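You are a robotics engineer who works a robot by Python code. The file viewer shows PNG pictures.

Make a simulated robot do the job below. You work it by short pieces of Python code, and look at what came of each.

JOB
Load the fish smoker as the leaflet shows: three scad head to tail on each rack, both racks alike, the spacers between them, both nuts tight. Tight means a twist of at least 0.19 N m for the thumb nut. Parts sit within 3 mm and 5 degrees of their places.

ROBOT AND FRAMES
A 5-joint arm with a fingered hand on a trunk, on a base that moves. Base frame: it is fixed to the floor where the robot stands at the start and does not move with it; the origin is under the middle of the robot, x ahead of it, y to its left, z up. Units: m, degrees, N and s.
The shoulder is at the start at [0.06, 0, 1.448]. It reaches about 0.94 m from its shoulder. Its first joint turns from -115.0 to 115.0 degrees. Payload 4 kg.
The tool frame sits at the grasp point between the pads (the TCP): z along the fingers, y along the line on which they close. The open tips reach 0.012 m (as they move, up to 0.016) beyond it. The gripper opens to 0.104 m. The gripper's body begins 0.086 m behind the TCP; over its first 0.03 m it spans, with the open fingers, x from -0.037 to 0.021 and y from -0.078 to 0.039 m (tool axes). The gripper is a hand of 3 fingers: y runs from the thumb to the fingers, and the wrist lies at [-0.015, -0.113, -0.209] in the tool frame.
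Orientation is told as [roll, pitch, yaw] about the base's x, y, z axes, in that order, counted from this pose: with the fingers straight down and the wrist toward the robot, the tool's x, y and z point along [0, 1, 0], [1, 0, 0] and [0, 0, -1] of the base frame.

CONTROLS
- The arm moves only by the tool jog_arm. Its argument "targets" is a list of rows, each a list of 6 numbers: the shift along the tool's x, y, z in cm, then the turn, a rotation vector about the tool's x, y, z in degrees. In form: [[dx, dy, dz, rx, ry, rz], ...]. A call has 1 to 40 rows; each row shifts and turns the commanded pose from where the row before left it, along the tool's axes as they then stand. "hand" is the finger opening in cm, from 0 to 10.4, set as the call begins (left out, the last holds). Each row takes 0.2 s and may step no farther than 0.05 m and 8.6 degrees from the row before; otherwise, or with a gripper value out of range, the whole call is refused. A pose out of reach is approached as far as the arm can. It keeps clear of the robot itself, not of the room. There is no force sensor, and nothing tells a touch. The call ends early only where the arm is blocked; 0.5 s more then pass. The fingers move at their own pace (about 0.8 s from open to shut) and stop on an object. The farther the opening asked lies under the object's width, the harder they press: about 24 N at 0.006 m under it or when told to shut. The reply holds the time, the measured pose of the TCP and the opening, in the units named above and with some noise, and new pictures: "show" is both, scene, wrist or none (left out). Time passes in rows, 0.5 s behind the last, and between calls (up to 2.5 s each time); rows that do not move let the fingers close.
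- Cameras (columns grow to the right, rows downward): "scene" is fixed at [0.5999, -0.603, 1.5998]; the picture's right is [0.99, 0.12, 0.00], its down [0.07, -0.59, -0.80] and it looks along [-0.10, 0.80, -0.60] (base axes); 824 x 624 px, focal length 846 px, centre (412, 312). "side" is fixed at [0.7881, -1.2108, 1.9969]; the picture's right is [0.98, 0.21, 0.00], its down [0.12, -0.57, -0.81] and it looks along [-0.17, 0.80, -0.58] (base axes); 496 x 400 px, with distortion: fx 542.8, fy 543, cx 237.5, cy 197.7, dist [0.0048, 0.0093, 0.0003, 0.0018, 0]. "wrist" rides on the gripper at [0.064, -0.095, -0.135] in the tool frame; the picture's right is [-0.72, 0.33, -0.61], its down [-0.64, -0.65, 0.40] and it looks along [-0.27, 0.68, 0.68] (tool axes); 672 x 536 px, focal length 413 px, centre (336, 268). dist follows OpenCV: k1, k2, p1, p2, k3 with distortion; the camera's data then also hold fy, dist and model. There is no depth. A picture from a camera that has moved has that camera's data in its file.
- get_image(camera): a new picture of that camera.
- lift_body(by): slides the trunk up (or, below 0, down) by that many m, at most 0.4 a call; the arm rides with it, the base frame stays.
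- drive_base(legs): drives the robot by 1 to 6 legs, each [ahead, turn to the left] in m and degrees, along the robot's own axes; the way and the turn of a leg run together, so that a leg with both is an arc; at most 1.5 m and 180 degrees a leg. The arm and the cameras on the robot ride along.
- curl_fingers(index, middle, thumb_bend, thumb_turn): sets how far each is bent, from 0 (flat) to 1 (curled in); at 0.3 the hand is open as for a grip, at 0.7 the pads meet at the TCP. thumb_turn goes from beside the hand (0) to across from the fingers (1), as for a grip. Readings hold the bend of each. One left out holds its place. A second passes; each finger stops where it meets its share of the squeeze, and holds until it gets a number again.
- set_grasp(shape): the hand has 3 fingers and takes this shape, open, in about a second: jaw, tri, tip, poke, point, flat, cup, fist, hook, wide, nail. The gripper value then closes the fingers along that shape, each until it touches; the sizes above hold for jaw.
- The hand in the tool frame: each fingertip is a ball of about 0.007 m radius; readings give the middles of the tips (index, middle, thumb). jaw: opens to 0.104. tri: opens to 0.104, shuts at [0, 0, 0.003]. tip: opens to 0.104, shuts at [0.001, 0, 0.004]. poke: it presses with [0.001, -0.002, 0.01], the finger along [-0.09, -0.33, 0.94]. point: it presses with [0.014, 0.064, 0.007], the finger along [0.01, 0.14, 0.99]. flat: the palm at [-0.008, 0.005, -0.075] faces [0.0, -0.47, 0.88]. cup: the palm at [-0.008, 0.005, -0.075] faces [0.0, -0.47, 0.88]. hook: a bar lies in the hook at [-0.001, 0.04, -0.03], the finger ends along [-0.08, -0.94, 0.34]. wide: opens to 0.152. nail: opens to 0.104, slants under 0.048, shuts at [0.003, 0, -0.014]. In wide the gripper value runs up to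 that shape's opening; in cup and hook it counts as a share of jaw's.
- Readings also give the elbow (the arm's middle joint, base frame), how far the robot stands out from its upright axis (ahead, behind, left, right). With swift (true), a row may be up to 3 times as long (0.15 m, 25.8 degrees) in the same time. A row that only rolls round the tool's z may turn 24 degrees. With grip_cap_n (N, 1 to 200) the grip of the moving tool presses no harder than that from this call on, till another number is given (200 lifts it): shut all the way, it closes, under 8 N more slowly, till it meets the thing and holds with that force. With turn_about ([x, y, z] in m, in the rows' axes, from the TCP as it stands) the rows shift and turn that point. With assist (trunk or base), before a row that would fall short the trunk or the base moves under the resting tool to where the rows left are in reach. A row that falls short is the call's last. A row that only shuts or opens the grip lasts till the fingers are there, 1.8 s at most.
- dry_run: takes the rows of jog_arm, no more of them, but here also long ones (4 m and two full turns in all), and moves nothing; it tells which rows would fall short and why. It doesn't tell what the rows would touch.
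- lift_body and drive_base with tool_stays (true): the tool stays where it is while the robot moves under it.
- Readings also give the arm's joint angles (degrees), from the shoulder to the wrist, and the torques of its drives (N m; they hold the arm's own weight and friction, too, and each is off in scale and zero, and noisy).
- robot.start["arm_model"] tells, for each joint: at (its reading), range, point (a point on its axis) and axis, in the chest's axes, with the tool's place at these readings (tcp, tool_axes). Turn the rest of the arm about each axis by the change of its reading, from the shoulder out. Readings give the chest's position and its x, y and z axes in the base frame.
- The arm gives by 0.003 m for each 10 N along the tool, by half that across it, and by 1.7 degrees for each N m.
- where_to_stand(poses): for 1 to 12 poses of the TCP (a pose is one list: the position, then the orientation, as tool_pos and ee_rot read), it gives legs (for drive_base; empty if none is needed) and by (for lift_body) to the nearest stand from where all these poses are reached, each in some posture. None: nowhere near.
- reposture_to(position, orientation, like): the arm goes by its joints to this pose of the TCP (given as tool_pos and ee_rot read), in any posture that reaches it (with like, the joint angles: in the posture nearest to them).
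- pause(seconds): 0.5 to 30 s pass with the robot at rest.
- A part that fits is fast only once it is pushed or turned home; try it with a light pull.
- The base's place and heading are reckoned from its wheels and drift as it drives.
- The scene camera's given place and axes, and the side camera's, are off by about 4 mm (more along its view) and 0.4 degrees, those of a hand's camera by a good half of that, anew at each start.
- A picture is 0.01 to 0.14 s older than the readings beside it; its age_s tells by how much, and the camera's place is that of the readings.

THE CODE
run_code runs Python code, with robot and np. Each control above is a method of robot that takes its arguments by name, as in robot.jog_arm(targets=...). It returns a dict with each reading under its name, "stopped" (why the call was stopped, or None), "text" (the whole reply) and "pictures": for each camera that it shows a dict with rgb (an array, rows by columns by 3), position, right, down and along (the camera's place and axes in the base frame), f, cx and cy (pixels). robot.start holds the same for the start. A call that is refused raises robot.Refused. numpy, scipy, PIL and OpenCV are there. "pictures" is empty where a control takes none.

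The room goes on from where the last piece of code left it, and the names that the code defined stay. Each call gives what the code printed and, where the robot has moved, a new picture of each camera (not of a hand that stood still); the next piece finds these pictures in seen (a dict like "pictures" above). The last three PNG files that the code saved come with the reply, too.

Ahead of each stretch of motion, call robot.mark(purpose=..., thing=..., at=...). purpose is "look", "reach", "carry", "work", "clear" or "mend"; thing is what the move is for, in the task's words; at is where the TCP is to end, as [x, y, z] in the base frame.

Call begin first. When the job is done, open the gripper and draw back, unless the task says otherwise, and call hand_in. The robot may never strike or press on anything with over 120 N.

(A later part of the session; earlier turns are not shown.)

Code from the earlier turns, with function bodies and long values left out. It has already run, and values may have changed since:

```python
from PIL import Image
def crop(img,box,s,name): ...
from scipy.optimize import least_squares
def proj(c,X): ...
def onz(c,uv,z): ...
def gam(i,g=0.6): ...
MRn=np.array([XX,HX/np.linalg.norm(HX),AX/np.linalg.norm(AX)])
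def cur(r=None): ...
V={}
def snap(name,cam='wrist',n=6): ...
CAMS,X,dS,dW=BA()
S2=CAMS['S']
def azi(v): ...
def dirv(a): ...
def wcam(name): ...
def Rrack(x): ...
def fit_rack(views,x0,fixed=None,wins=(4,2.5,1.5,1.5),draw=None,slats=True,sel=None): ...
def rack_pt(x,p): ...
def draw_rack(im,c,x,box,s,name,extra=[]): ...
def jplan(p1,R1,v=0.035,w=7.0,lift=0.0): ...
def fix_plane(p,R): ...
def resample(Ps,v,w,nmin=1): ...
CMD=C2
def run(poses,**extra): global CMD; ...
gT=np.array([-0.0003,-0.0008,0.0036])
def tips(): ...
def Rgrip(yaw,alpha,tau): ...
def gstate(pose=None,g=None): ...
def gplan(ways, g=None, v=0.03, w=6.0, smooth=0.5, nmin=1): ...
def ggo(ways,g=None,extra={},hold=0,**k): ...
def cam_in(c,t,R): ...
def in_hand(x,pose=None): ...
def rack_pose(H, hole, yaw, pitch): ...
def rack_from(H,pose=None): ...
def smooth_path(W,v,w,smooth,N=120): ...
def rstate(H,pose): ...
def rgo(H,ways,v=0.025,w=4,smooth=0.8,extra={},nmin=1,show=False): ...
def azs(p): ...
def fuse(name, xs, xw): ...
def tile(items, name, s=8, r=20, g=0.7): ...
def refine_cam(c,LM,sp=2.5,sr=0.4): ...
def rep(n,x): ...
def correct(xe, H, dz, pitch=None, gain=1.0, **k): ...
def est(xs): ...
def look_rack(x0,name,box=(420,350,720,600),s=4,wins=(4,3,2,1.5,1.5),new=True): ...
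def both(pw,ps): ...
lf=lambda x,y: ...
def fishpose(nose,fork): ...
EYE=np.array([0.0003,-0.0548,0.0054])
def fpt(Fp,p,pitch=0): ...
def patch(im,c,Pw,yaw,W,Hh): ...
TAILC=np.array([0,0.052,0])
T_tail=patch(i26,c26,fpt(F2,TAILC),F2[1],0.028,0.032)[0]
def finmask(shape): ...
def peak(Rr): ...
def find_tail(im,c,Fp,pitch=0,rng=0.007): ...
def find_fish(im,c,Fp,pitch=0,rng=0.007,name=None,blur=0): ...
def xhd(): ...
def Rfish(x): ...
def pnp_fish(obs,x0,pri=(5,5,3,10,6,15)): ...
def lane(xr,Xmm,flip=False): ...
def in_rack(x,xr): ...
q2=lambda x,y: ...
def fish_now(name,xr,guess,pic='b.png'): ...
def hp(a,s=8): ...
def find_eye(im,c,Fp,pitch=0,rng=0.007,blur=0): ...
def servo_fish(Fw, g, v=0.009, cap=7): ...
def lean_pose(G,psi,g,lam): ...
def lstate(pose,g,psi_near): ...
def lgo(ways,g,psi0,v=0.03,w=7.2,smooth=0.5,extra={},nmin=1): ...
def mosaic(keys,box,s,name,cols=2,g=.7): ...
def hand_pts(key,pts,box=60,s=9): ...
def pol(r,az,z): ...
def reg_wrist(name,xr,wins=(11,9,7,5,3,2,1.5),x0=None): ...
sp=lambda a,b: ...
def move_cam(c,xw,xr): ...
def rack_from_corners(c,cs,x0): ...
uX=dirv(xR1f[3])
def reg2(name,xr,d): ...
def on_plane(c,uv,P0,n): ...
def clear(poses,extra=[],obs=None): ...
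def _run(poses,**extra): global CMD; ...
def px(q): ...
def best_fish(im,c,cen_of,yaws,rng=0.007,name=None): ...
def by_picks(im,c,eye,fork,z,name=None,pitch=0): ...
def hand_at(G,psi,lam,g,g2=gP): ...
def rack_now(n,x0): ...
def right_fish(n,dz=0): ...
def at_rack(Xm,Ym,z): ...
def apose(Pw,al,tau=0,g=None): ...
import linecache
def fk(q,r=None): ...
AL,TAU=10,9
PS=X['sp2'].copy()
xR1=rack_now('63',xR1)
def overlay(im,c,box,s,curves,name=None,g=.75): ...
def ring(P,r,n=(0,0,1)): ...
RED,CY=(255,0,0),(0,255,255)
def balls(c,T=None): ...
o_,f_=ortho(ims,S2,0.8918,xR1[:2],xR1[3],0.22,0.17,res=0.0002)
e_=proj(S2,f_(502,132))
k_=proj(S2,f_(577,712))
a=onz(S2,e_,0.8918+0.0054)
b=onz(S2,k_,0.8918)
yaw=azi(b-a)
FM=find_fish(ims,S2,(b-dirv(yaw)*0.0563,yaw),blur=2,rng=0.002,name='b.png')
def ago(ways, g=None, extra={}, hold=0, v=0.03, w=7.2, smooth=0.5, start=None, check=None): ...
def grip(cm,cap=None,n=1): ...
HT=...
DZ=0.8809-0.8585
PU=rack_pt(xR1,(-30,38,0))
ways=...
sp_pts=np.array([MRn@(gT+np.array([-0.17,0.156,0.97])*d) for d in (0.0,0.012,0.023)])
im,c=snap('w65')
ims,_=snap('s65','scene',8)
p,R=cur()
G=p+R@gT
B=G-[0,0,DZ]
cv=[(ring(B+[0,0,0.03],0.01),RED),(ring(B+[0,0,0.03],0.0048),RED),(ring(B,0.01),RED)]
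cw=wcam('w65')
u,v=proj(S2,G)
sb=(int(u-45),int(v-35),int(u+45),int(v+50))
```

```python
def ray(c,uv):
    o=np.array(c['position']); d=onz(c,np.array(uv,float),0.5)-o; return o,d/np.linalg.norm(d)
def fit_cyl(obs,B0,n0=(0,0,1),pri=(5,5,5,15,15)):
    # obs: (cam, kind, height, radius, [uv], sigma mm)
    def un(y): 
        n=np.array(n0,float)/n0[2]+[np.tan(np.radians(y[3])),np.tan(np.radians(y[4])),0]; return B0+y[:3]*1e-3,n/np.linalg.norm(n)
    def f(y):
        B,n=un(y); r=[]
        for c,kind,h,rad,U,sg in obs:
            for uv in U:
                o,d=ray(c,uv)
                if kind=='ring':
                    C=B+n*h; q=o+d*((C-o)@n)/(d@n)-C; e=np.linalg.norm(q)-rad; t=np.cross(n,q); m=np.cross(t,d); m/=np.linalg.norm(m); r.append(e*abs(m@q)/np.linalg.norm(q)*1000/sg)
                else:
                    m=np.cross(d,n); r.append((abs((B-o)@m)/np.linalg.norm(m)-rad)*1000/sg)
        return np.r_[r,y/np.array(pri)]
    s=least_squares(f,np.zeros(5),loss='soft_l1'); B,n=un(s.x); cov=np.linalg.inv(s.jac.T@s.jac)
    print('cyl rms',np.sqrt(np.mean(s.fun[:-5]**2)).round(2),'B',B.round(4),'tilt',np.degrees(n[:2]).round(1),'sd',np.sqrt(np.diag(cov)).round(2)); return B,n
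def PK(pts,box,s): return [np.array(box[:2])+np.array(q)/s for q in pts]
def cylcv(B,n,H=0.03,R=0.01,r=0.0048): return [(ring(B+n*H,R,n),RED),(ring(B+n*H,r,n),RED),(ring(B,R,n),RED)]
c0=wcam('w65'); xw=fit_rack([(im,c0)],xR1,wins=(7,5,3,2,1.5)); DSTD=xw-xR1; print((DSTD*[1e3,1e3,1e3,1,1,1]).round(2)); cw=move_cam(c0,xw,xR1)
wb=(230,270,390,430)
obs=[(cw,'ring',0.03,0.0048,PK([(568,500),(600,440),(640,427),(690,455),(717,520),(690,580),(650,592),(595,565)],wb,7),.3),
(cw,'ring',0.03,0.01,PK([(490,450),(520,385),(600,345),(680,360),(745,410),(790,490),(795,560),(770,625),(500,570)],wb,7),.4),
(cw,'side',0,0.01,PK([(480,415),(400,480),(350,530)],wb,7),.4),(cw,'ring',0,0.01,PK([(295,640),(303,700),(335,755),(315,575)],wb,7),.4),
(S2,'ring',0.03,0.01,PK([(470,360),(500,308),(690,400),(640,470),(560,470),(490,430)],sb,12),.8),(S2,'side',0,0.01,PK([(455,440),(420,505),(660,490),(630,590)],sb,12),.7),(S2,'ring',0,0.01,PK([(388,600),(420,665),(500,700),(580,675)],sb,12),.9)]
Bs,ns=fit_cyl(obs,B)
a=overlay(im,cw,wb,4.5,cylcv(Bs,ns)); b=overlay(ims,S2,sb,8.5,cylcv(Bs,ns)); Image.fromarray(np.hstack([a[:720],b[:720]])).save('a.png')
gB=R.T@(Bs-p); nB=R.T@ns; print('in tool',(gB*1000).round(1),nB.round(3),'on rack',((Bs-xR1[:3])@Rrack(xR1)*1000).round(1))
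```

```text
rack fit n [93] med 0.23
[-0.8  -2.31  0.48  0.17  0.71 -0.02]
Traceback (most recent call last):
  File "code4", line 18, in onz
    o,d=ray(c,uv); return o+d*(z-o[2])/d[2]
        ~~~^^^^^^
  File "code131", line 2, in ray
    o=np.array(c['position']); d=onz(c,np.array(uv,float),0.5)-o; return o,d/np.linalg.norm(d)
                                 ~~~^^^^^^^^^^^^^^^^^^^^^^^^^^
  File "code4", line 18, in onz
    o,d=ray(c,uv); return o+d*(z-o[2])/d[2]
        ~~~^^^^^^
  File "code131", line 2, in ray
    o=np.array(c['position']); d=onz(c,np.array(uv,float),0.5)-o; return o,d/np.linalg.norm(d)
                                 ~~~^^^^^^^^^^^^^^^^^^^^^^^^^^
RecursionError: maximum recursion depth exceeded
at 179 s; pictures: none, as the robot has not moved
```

```python
import ast
def restore(name,file):
    src=''.join(linecache.getlines(file))
    for nd in ast.parse(src).body:
        if isinstance(nd,ast.FunctionDef) and nd.name==name: seg=ast.get_source_segment(src,nd); print(seg); exec(seg,globals())
restore('ray','code4')
_ray0=ray
def ray(c,uv):
    o,d=_ray0(c,uv); d=np.asarray(d,float); return np.asarray(o,float),d/np.linalg.norm(d)
Bs,ns=fit_cyl(obs,B)
a=overlay(im,cw,wb,4.5,cylcv(Bs,ns)); b=overlay(ims,S2,sb,8.5,cylcv(Bs,ns)); Image.fromarray(np.hstack([a[:720],b[:720]])).save('a.png')
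gB=R.T@(Bs-p); nB=R.T@ns; print('in tool',(gB*1000).round(1),nB.round(3),'on rack',((Bs-xR1[:3])@Rrack(xR1)*1000).round(1))
draw_rack(im,cw,xR1,(0,200,672,536),2,'b.png')
```

```text
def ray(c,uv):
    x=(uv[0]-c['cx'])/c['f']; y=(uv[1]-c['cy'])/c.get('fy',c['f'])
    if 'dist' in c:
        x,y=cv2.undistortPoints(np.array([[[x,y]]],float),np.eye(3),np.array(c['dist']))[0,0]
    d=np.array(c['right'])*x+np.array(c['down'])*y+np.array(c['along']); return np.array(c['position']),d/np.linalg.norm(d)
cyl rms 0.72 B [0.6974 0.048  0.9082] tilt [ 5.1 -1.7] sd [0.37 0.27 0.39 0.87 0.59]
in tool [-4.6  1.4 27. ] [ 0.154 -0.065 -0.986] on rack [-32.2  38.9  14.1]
at 179 s; pictures: a.png, b.png
```

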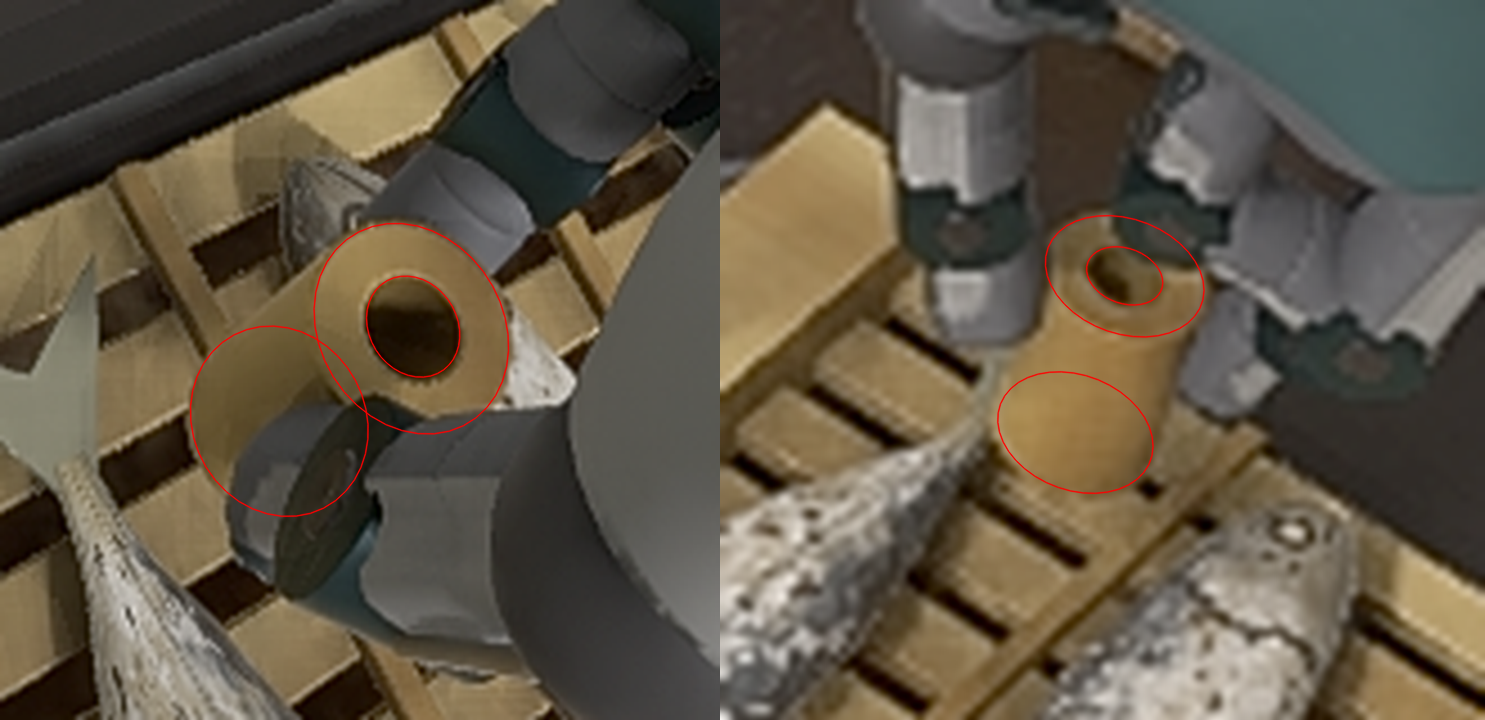

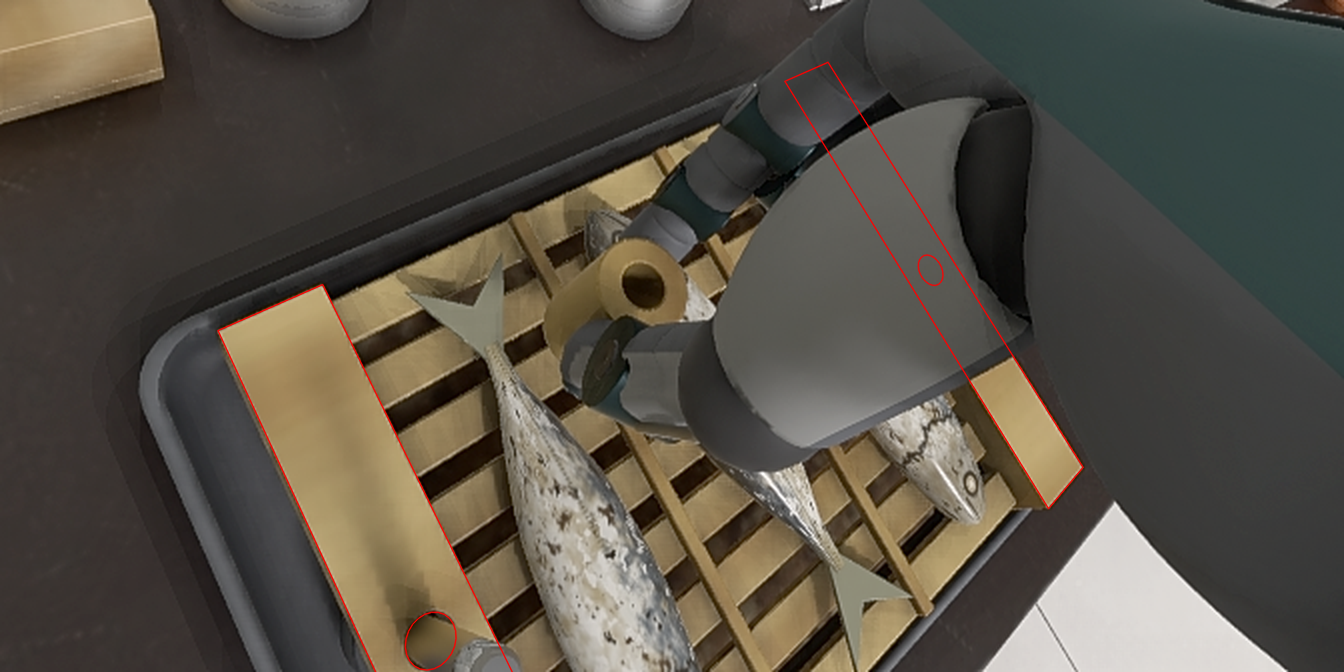

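```python
def upright(n): return np.degrees(np.arcsin(n[0])), np.degrees(np.arctan2(-n[1],-n[2]))
def level(nB):
    s=least_squares(lambda x:(Rgrip(0,x[0],x[1])@nB)[:2],[10,5]).x; return s
ALs,TAs=level(nB); print(ALs,TAs)
err=gstate(CMD,gB)[:3]-Bs; print((err*1000).round(1))
W=lambda Xm,Ym,Zm:[*(rack_pt(xR1,(Xm,Ym,Zm))+err*0.5),ALs,TAs]
ago([W(-30,38,6),W(-30,38,-4),W(-23.5,38,-4)],g=gB,v=0.005,w=3,smooth=0.3)
def mid_fish(n):
    ims,_=snap('s'+n,'scene',8); im,c=snap('w'+n); cw=reg2('w'+n,xR1,DSTD)
    for nm,I,c_,bl in(('scene',ims,S2,2),('wrist',im,cw,0)):
        best=None
        for y in (0,2,4,6):
            Fp=lane(xR1,-0.5,True); t,s2=find_tail(I,c_,(Fp[0],Fp[1]+y),0,0.004)
            if best is None or s2>best[1]: best=(t,s2)
        print(nm,'tail centre',((best[0]-xR1[:3])@Rrack(xR1)*1000).round(1),round(best[1],2))
    crop(gam(ims,.7),(510,425,640,575),7,'a.png')
mid_fish('66'); print(TAILC)
```

```text
8.866732767874042 3.7386764296977457
[-0.3 -2.1 -1.4]
t 181.0 stopped None pos [0.7042, 0.0415, 0.9181] rot [9.0, 3.5, -2.9] q [6.0, 40.4, 0.0, 111.6, 0.0, -6.5, 15.8] tq [0.77, -12.94, -0.75, -6.25, 0.05, -0.73, -0.09]
  bend [0.64, 1.0, 0.64, 1.0] xhd [[1.3, 8.2, 10.7], [-8.9, 34.2, -47.0], [0.6, -14.8, -7.4]]
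  gstate [ 0.7039  0.0412  0.8907 -2.9     3.5     9.    ] want [ 0.7036  0.0409  0.8895 -2.9863  3.7387  8.8667] w 0.0134
rack fit n [96] med 0.13
 diff [-0.22 -1.78  0.73  0.12  0.55  0.14]
Traceback (most recent call last):
  File "code133", line 17, in <module>
    mid_fish('66'); print(TAILC)
    ~~~~~~~~^^^^^^
  File "code133", line 13, in mid_fish
    Fp=lane(xR1,-0.5,True); t,s2=find_tail(I,c_,(Fp[0],Fp[1]+y),0,0.004)
                                 ~~~~~~~~~^^^^^^^^^^^^^^^^^^^^^^^^^^^^^^
  File "code66", line 30, in find_tail
    i,j,mx=peak(cv2.matchTemplate(sc,FM.astype(np.float32),cv2.TM_CCOEFF_NORMED)); return g(i+FM.shape[1]/2,j+FM.shape[0]/2),mx
                                     ^^^^^^^^^
AttributeError: 'tuple' object has no attribute 'astype'
at 181 s; pictures: scene, wrist, side
```

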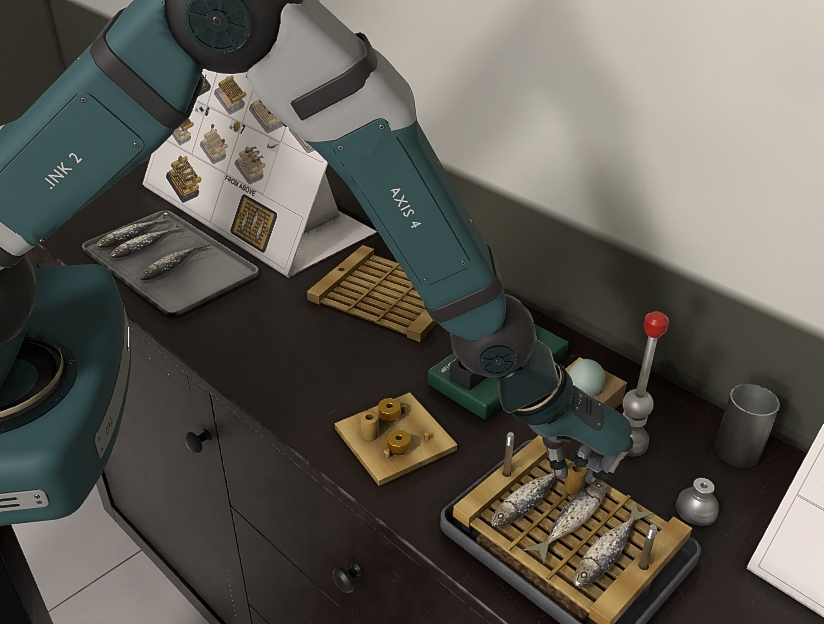

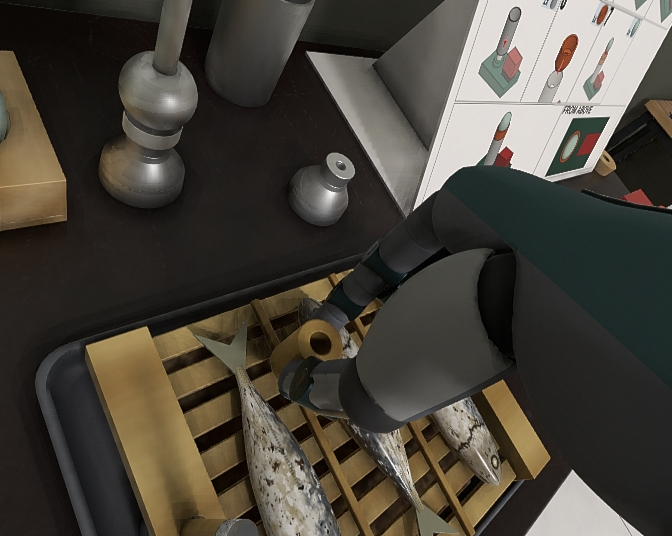

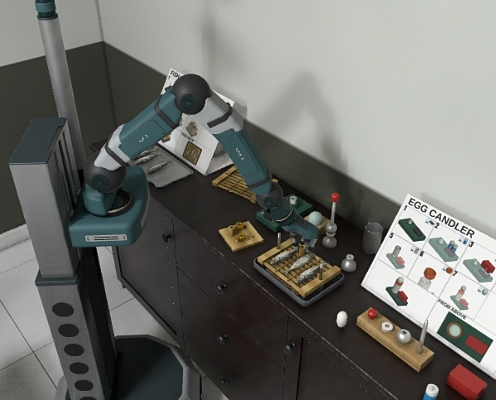

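```python
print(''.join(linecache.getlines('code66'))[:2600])
import types,dis
used={}
def gl(co):
    s={i.argval for i in dis.get_instructions(co) if i.opname=='LOAD_GLOBAL'}
    for k in co.co_consts:
        if isinstance(k,types.CodeType): s|=gl(k)
    return s
for n_,f in list(globals().items()):
    if isinstance(f,types.FunctionType) and f.__code__.co_filename.startswith('code'):
        for g_ in gl(f.__code__):
            if g_ in globals() and not isinstance(globals()[g_],(types.ModuleType,type)) and not callable(globals()[g_]): used.setdefault(g_,[]).append(n_)
print({k:v[:3] for k,v in used.items()})
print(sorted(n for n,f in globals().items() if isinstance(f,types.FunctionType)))
```

```text
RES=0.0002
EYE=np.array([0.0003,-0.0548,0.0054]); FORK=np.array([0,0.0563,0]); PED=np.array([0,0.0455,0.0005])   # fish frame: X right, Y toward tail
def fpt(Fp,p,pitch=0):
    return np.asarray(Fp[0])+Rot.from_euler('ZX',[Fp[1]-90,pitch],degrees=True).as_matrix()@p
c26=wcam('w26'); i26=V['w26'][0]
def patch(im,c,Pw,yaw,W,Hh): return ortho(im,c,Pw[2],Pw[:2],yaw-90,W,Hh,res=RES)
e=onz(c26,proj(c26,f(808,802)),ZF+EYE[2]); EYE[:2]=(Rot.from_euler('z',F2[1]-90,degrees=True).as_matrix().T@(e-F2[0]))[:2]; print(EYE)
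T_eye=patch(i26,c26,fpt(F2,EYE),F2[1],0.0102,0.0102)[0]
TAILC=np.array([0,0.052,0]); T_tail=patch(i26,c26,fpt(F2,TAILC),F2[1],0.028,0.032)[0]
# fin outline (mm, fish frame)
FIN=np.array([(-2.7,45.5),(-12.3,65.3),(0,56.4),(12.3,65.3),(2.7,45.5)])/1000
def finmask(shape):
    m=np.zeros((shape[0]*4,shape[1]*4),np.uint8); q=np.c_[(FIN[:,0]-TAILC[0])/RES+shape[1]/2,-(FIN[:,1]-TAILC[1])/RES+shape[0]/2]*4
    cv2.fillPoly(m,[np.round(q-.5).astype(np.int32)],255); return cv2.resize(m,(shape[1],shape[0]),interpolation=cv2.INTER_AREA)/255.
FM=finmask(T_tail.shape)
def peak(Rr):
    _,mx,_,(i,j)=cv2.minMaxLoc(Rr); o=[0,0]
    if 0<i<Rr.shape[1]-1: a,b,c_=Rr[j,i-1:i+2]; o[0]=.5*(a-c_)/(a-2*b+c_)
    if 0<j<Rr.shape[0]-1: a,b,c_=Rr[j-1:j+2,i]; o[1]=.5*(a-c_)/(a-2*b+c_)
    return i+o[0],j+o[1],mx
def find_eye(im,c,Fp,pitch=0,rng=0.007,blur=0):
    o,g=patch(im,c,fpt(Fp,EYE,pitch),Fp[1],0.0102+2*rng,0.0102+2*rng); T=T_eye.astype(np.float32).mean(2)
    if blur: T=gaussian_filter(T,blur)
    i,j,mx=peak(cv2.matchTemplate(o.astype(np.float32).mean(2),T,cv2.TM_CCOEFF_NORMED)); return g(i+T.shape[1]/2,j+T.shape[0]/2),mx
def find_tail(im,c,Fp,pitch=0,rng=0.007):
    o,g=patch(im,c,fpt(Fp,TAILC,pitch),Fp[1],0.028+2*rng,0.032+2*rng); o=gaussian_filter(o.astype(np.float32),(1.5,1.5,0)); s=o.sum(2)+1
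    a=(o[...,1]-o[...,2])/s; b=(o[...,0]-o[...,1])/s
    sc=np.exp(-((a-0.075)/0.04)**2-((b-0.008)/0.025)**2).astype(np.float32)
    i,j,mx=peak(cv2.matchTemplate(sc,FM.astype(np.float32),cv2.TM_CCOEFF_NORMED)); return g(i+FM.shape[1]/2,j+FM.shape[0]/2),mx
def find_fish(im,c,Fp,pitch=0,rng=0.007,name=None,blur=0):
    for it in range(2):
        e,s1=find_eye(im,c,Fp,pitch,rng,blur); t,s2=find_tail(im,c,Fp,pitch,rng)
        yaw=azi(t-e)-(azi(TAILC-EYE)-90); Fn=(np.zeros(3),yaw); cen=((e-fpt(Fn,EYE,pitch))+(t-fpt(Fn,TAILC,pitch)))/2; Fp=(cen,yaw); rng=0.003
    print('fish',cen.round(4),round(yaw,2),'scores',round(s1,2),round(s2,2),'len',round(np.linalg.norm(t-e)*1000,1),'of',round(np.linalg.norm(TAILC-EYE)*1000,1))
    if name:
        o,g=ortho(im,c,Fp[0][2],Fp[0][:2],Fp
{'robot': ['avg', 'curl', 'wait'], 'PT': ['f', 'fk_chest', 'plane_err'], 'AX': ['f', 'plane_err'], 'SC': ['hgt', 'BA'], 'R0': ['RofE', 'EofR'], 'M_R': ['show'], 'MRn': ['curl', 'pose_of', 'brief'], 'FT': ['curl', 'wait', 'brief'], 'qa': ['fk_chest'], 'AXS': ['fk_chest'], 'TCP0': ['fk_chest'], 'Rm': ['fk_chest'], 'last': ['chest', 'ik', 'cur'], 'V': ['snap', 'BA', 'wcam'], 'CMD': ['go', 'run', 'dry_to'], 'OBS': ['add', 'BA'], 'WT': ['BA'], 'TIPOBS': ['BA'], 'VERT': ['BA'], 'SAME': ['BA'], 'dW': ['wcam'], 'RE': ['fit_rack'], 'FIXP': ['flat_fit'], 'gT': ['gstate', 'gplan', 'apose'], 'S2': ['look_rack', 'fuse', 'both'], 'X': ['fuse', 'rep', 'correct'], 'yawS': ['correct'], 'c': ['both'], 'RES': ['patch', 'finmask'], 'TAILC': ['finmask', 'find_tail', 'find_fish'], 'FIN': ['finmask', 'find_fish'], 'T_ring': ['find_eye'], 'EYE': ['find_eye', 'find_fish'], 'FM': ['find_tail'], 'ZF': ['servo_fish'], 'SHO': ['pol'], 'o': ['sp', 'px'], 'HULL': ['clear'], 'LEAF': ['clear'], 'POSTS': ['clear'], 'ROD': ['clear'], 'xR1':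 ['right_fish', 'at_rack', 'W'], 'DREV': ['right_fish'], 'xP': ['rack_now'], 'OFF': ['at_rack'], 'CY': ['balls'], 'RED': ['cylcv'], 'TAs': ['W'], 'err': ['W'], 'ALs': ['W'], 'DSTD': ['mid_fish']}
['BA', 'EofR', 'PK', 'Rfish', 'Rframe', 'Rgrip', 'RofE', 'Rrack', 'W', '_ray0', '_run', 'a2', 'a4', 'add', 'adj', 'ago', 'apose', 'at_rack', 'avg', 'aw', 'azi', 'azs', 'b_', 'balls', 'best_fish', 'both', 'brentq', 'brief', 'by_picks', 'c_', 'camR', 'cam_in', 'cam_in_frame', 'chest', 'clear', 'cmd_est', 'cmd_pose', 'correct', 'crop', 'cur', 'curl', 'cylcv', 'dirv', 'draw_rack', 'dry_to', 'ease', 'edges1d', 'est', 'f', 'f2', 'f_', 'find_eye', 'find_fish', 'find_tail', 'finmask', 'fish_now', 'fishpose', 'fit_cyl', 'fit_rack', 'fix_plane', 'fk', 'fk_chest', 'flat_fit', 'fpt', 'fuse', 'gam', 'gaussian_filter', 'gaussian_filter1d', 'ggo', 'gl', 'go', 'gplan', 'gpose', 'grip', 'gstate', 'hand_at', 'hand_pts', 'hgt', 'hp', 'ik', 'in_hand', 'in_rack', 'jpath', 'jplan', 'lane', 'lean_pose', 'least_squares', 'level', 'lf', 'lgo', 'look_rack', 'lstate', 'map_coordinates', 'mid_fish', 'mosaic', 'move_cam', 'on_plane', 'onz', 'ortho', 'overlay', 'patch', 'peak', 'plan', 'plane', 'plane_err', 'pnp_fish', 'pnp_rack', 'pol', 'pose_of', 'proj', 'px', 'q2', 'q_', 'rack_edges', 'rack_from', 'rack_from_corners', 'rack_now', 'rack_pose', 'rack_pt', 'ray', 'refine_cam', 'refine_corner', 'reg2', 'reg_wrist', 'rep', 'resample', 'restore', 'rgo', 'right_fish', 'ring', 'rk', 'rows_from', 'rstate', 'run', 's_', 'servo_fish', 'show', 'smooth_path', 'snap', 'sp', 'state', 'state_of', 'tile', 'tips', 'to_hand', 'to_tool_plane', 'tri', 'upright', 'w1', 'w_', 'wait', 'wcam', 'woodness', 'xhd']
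at 181 s; pictures: none, as the robot has not moved
```

```python
FM=finmask(T_tail.shape)
mid_fish('66')
ims=V['s66'][0]
Fz=find_fish(ims,S2,(lane(xR1,-0.5,True)[0],lane(xR1,0,True)[1]+2.5),blur=2,rng=0.003,name='b.png'); print('   vs rack',in_rack(np.r_[Fz[0],Fz[1],0,0],xR1)[:2])
```

```text
rack fit n [96] med 0.12
 diff [-0.22 -1.78  0.73  0.11  0.55  0.13]
scene tail centre [  1.1 -52.2  -2.5] 0.93
wrist tail centre [  2.1 -52.5  -2.5] 0.81
fish [ 0.699  -0.0022  0.8918] -125.26 scores 0.78 0.93 len 106.3 of 105.9
   vs rack (array([-0.6, -0. ,  0. ]), np.float64(1.9))
at 181 s; pictures: a.png, b.png
```

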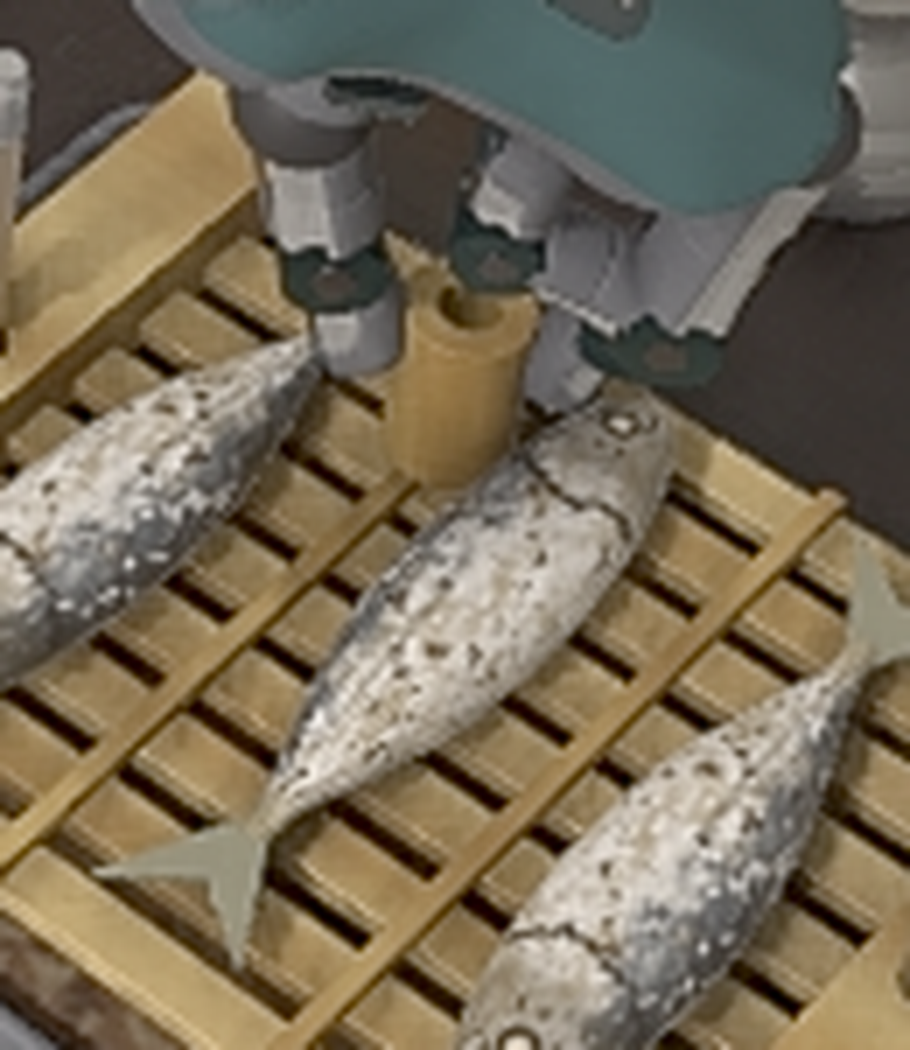

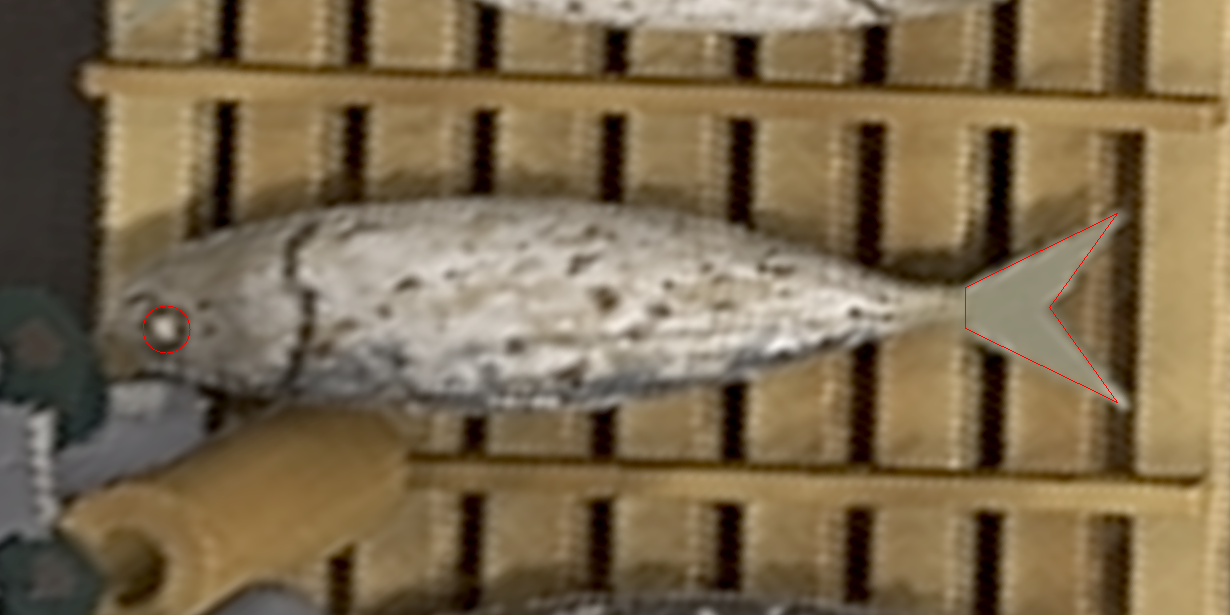

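```python
robot.mark(purpose='carry',thing='first spacer onto the right post',at=[float(X['pR'][0]),float(X['pR'][1]),0.921])
b0=gstate(CMD,gB)[:3]; PR=X['pR']
A_=[ALs,TAs]
ways=[[*(b0-0.002*uX+[0,0,0.004]),*A_],[*(b0-0.002*uX+[0,0,0.03]),*A_],[0.742,-0.012,0.968,*A_],[PR[0],PR[1],0.972,*A_],[PR[0],PR[1],0.9535+0.005,*A_]]
ago(ways,g=gB,check=[MRn@gB],v=0.02,smooth=0.4)
ago(ways,g=gB,v=0.02,smooth=0.4)
def spacer_pics(n,post,H=0.03,R_=0.01,r_=0.0048):
    im,c=snap('w'+n); ims,_=snap('s'+n,'scene',8); p,R=cur(); Bq=p+R@gB; nq=R@nB
    cv=cylcv(Bq,nq,H,R_,r_)+[(ring(post,0.004),CY),(ring(post-[0,0,0.012],0.004),CY)]
    u,v=proj(S2,Bq); sb=(int(u-40),int(v-50),int(u+40),int(v+35)); cw=wcam('w'+n); wb=(230,290,370,430)
    overlay(im,cw,wb,8,cv,'a.png'); overlay(ims,S2,sb,12,cv,'b.png'); print(wb,sb,Bq.round(4)); return wb,sb
wb,sb=spacer_pics('67',PR)
```

```text
9 {'leaf': (np.float64(509.3), 0), 'rod': (np.float64(118.5), 0), 'posts': (np.float64(5.0), 8)}
t 183.3 stopped None pos [0.7684, -0.0543, 0.9863] rot [9.2, 3.8, -13.2] q [16.0, 37.5, 0.0, 100.6, 0.0, 7.7, 16.2] tq [0.84, -13.08, -0.62, -7.9, 0.07, -0.7, -0.05]
  bend [0.64, 1.0, 0.64, 1.0] xhd [[1.3, 8.2, 10.7], [-8.9, 34.2, -47.0], [0.6, -14.8, -7.4]]
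  gstate [  0.768   -0.0544   0.9589 -13.2      3.8      9.2   ] want [  0.768   -0.0553   0.9585 -12.9438   3.7387   8.8667] w 0.0134
(230, 290, 370, 430) (613, 472, 693, 557) [ 0.768  -0.0544  0.9589]
at 183 s; pictures: scene, wrist, side, a.png, b.png
```

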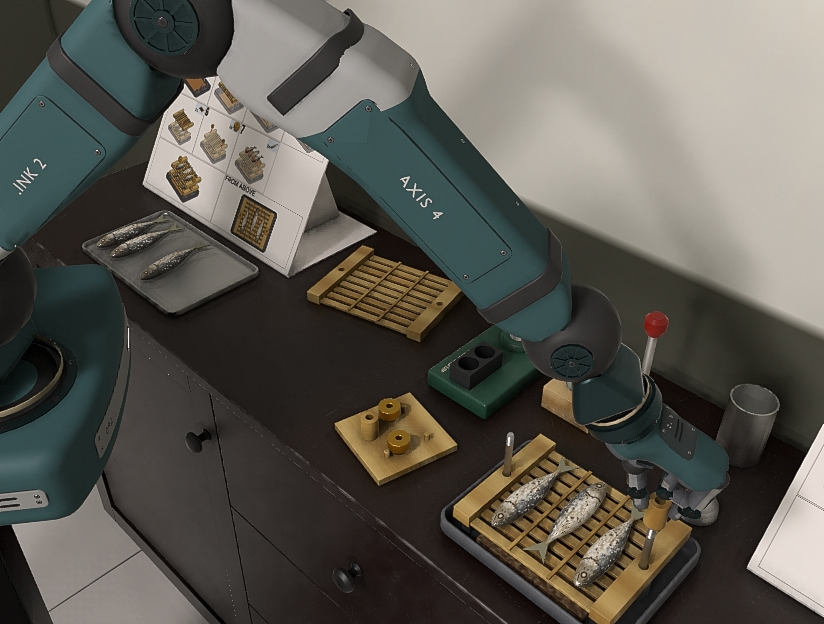

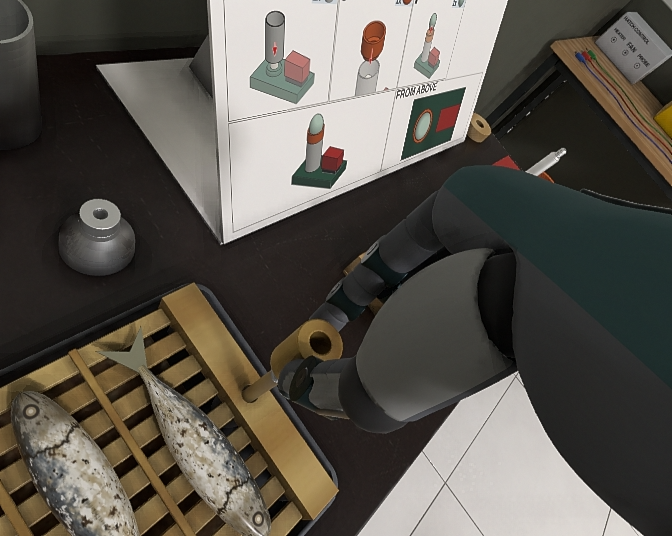

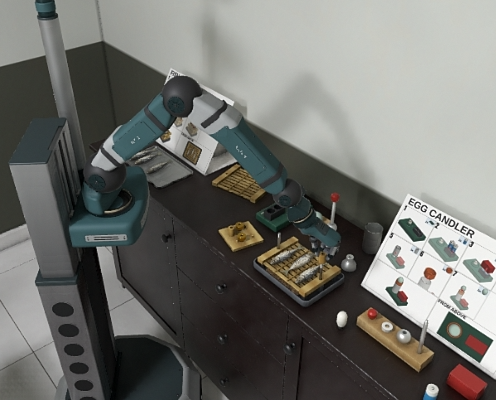

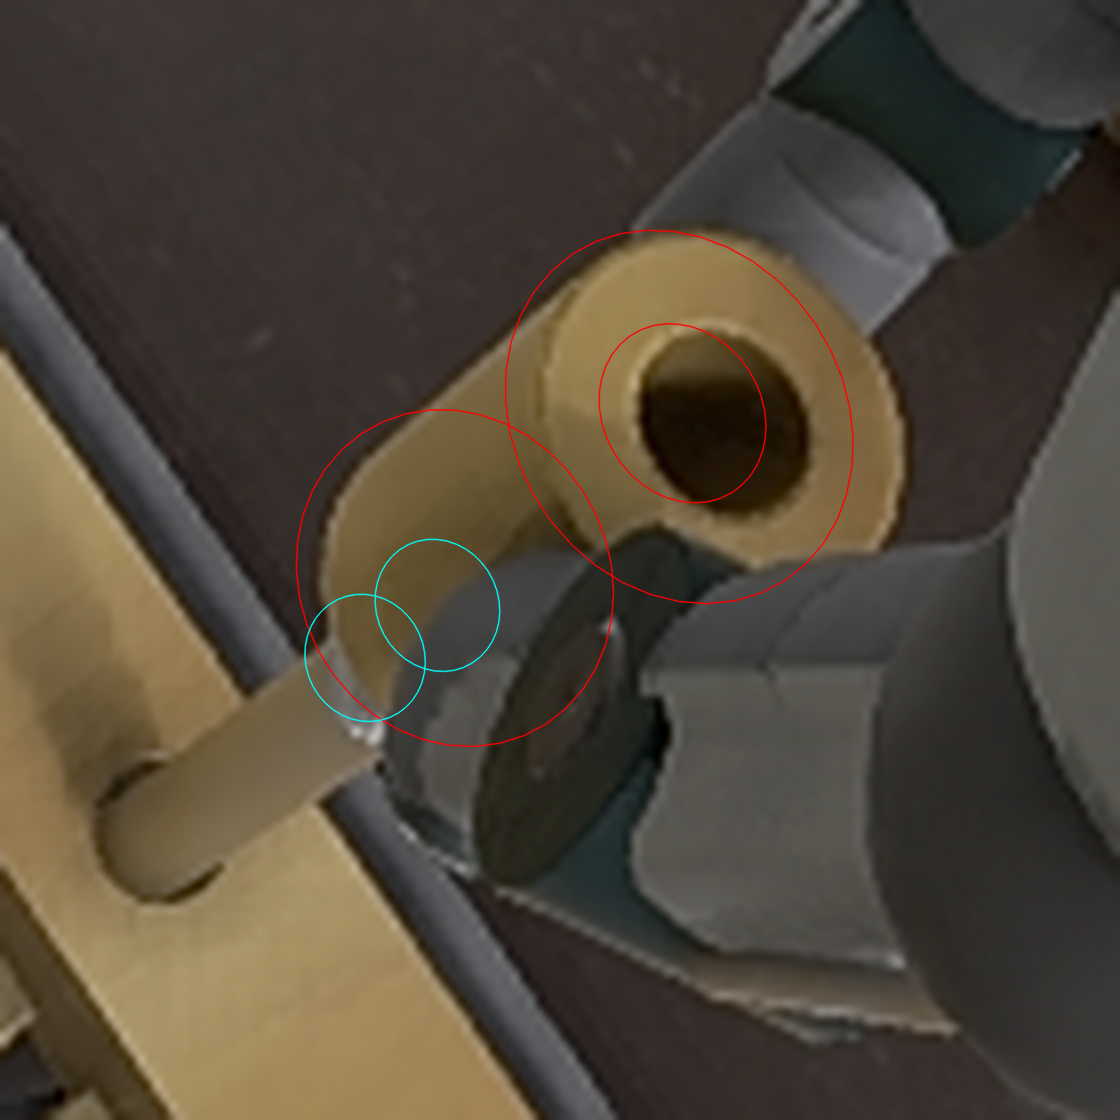

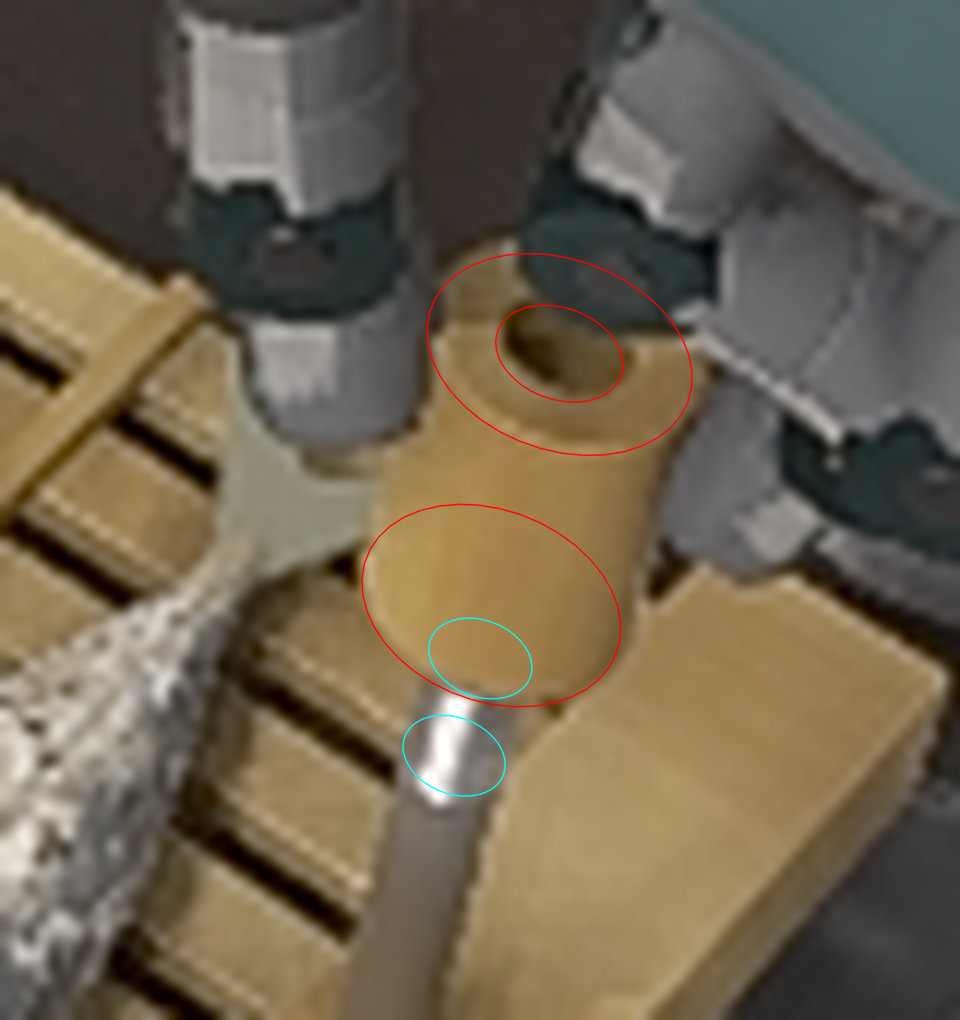

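```python
im=V['w67'][0]; ims=V['s67'][0]; c0=wcam('w67')
cs=[((98.5,76,0),(196,282.5)),((76.5,76,0),(161,299)),((98.5,-76,0),(338,489)),((76.5,-76,0),(307.5,521)),((87.5,0,0),(250,394))]
xw=rack_from_corners(c0,cs,xR1); xw=fit_rack([(im,c0)],xw,wins=(2.5,2,1.5)); print(((xw-xR1)*[1e3,1e3,1e3,1,1,1]).round(2)); cw=move_cam(c0,xw,xR1)
p,R=cur()
obs=[(cw,'ring',0.03,0.0048,PK([(638,400),(665,348),(710,333),(770,355),(808,430),(790,490),(735,514),(670,480)],wb,8),.3),
(cw,'ring',0.03,0.01,PK([(545,380),(580,290),(640,238),(700,230),(790,260),(870,335),(905,440),(888,540),(570,520)],wb,8),.3),
(cw,'side',0,0.01,PK([(540,315),(470,372),(400,428)],wb,8),.3),(cw,'ring',0,0.01,PK([(345,480),(322,550),(326,620),(355,685)],wb,8),.3),
(S2,'ring',0.03,0.01,PK([(700,390),(660,435),(590,442),(480,395),(440,310)],sb,12),.7),(S2,'side',0,0.01,PK([(425,415),(395,470),(672,465),(645,570)],sb,12),.4),(S2,'ring',0,0.01,PK([(366,570),(385,630),(430,678),(520,703),(590,685),(622,640)],sb,12),.5)]
Bs,ns=fit_cyl(obs,p+R@gB)
pobs=[(cw,'side',0,0.004,PK([(285,668),(180,750),(350,778),(250,848)],wb,8),.3),(S2,'side',0,0.004,PK([(405,740),(365,900),(512,740),(468,900)],sb,12),.4)]
Pq,_=fit_cyl(pobs,PR,pri=(5,5,0.01,0.05,0.05))
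print('spacer - post',((Bs-Pq)*1000).round(2),'post vs landmark',((Pq-PR)*1000).round(2))
cv=cylcv(Bs,ns)+[(ring(Pq-[0,0,d],0.004),CY) for d in(0,0.012,0.059)]
a=overlay(im,cw,wb,5.2,cv); b=overlay(ims,S2,sb,8.6,cv); Image.fromarray(np.hstack([a[:720],b[:720]])).save('a.png')
```

```text
corner res [-0.8 -0.7  1.1  0.2 -0.8  1.7  1.5 -1.3 -1.   0.2] [  0.12  -2.28 -15.18  -0.15  -8.55   0.78]
rack fit n [64] med 0.06
[-1.5  -2.64  2.61  0.54  1.55  0.6 ]
cyl rms 1.39 B [ 0.7687 -0.0527  0.9576] tilt [-0.1 -0.6] sd [0.23 0.19 0.3  0.65 0.52]
cyl rms 0.66 B [ 0.7682 -0.0546  0.9535] tilt [0. 0.] sd [0.19 0.25 0.01 0.05 0.05]
spacer - post [0.52 1.96 4.15] post vs landmark [ 0.26  0.72 -0.  ]
at 183 s; pictures: a.png
```

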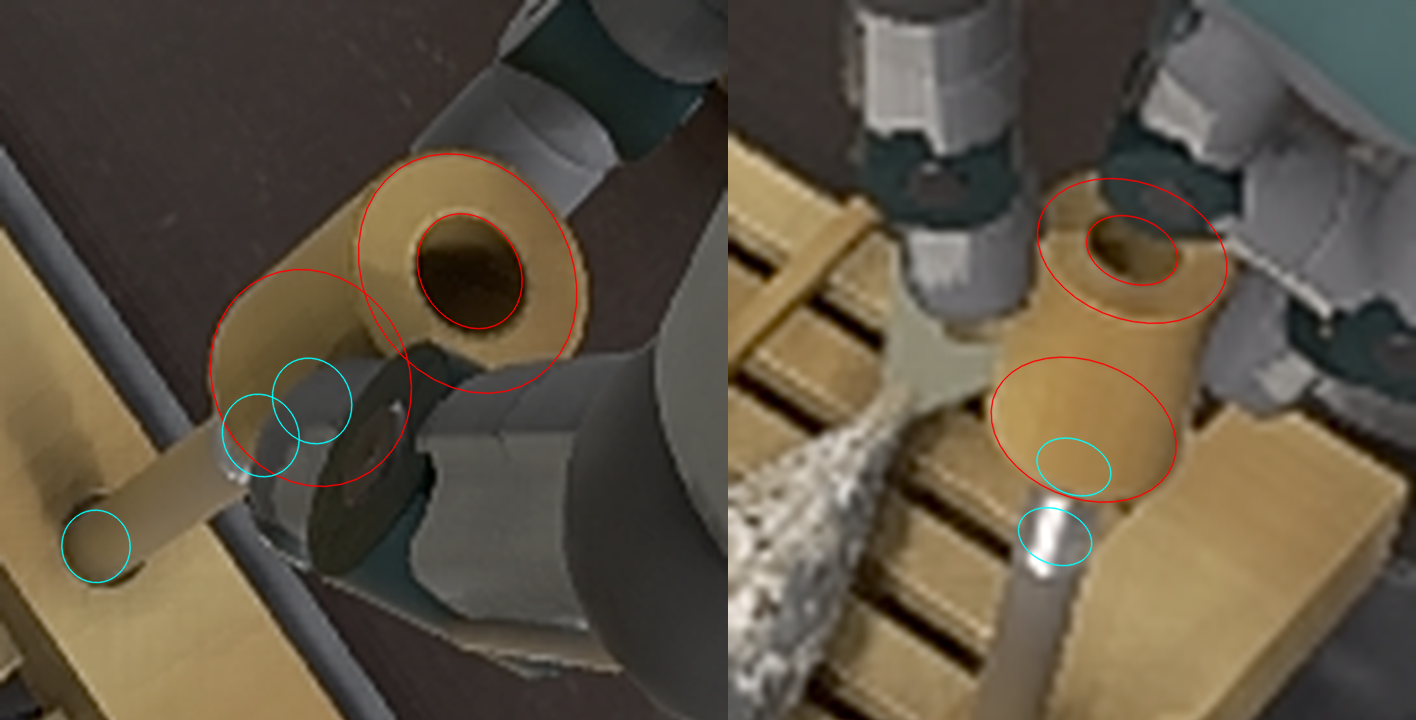

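```python
b0=gstate(CMD,gB)[:3]; b1=b0+[-0.0005,-0.0012,0]
ago([[*(b1-[0,0,0.002]),*A_],[*(b1-[0,0,0.014]),*A_]],g=gB,v=0.004,smooth=0.2)
wb,sb=spacer_pics('68',PR)
```

```text
t 184.4 stopped None pos [0.7683, -0.0559, 0.9727] rot [9.1, 3.8, -13.2] q [16.0, 39.1, 0.0, 100.7, 0.0, 6.0, 16.1] tq [-0.06, -14.02, -0.63, -7.34, 0.05, -0.71, 0.0]
  bend [0.64, 1.0, 0.64, 1.0] xhd [[1.3, 8.2, 10.7], [-8.9, 34.2, -47.0], [0.6, -14.8, -7.4]]
  gstate [  0.7679  -0.056    0.9453 -13.2      3.8      9.1   ] want [  0.7675  -0.0565   0.9445 -13.057    3.7387   8.8667] w 0.0134
(230, 290, 370, 430) (611, 482, 691, 567) [ 0.7679 -0.056   0.9453]
at 184 s; pictures: scene, wrist, side, a.png, b.png
```

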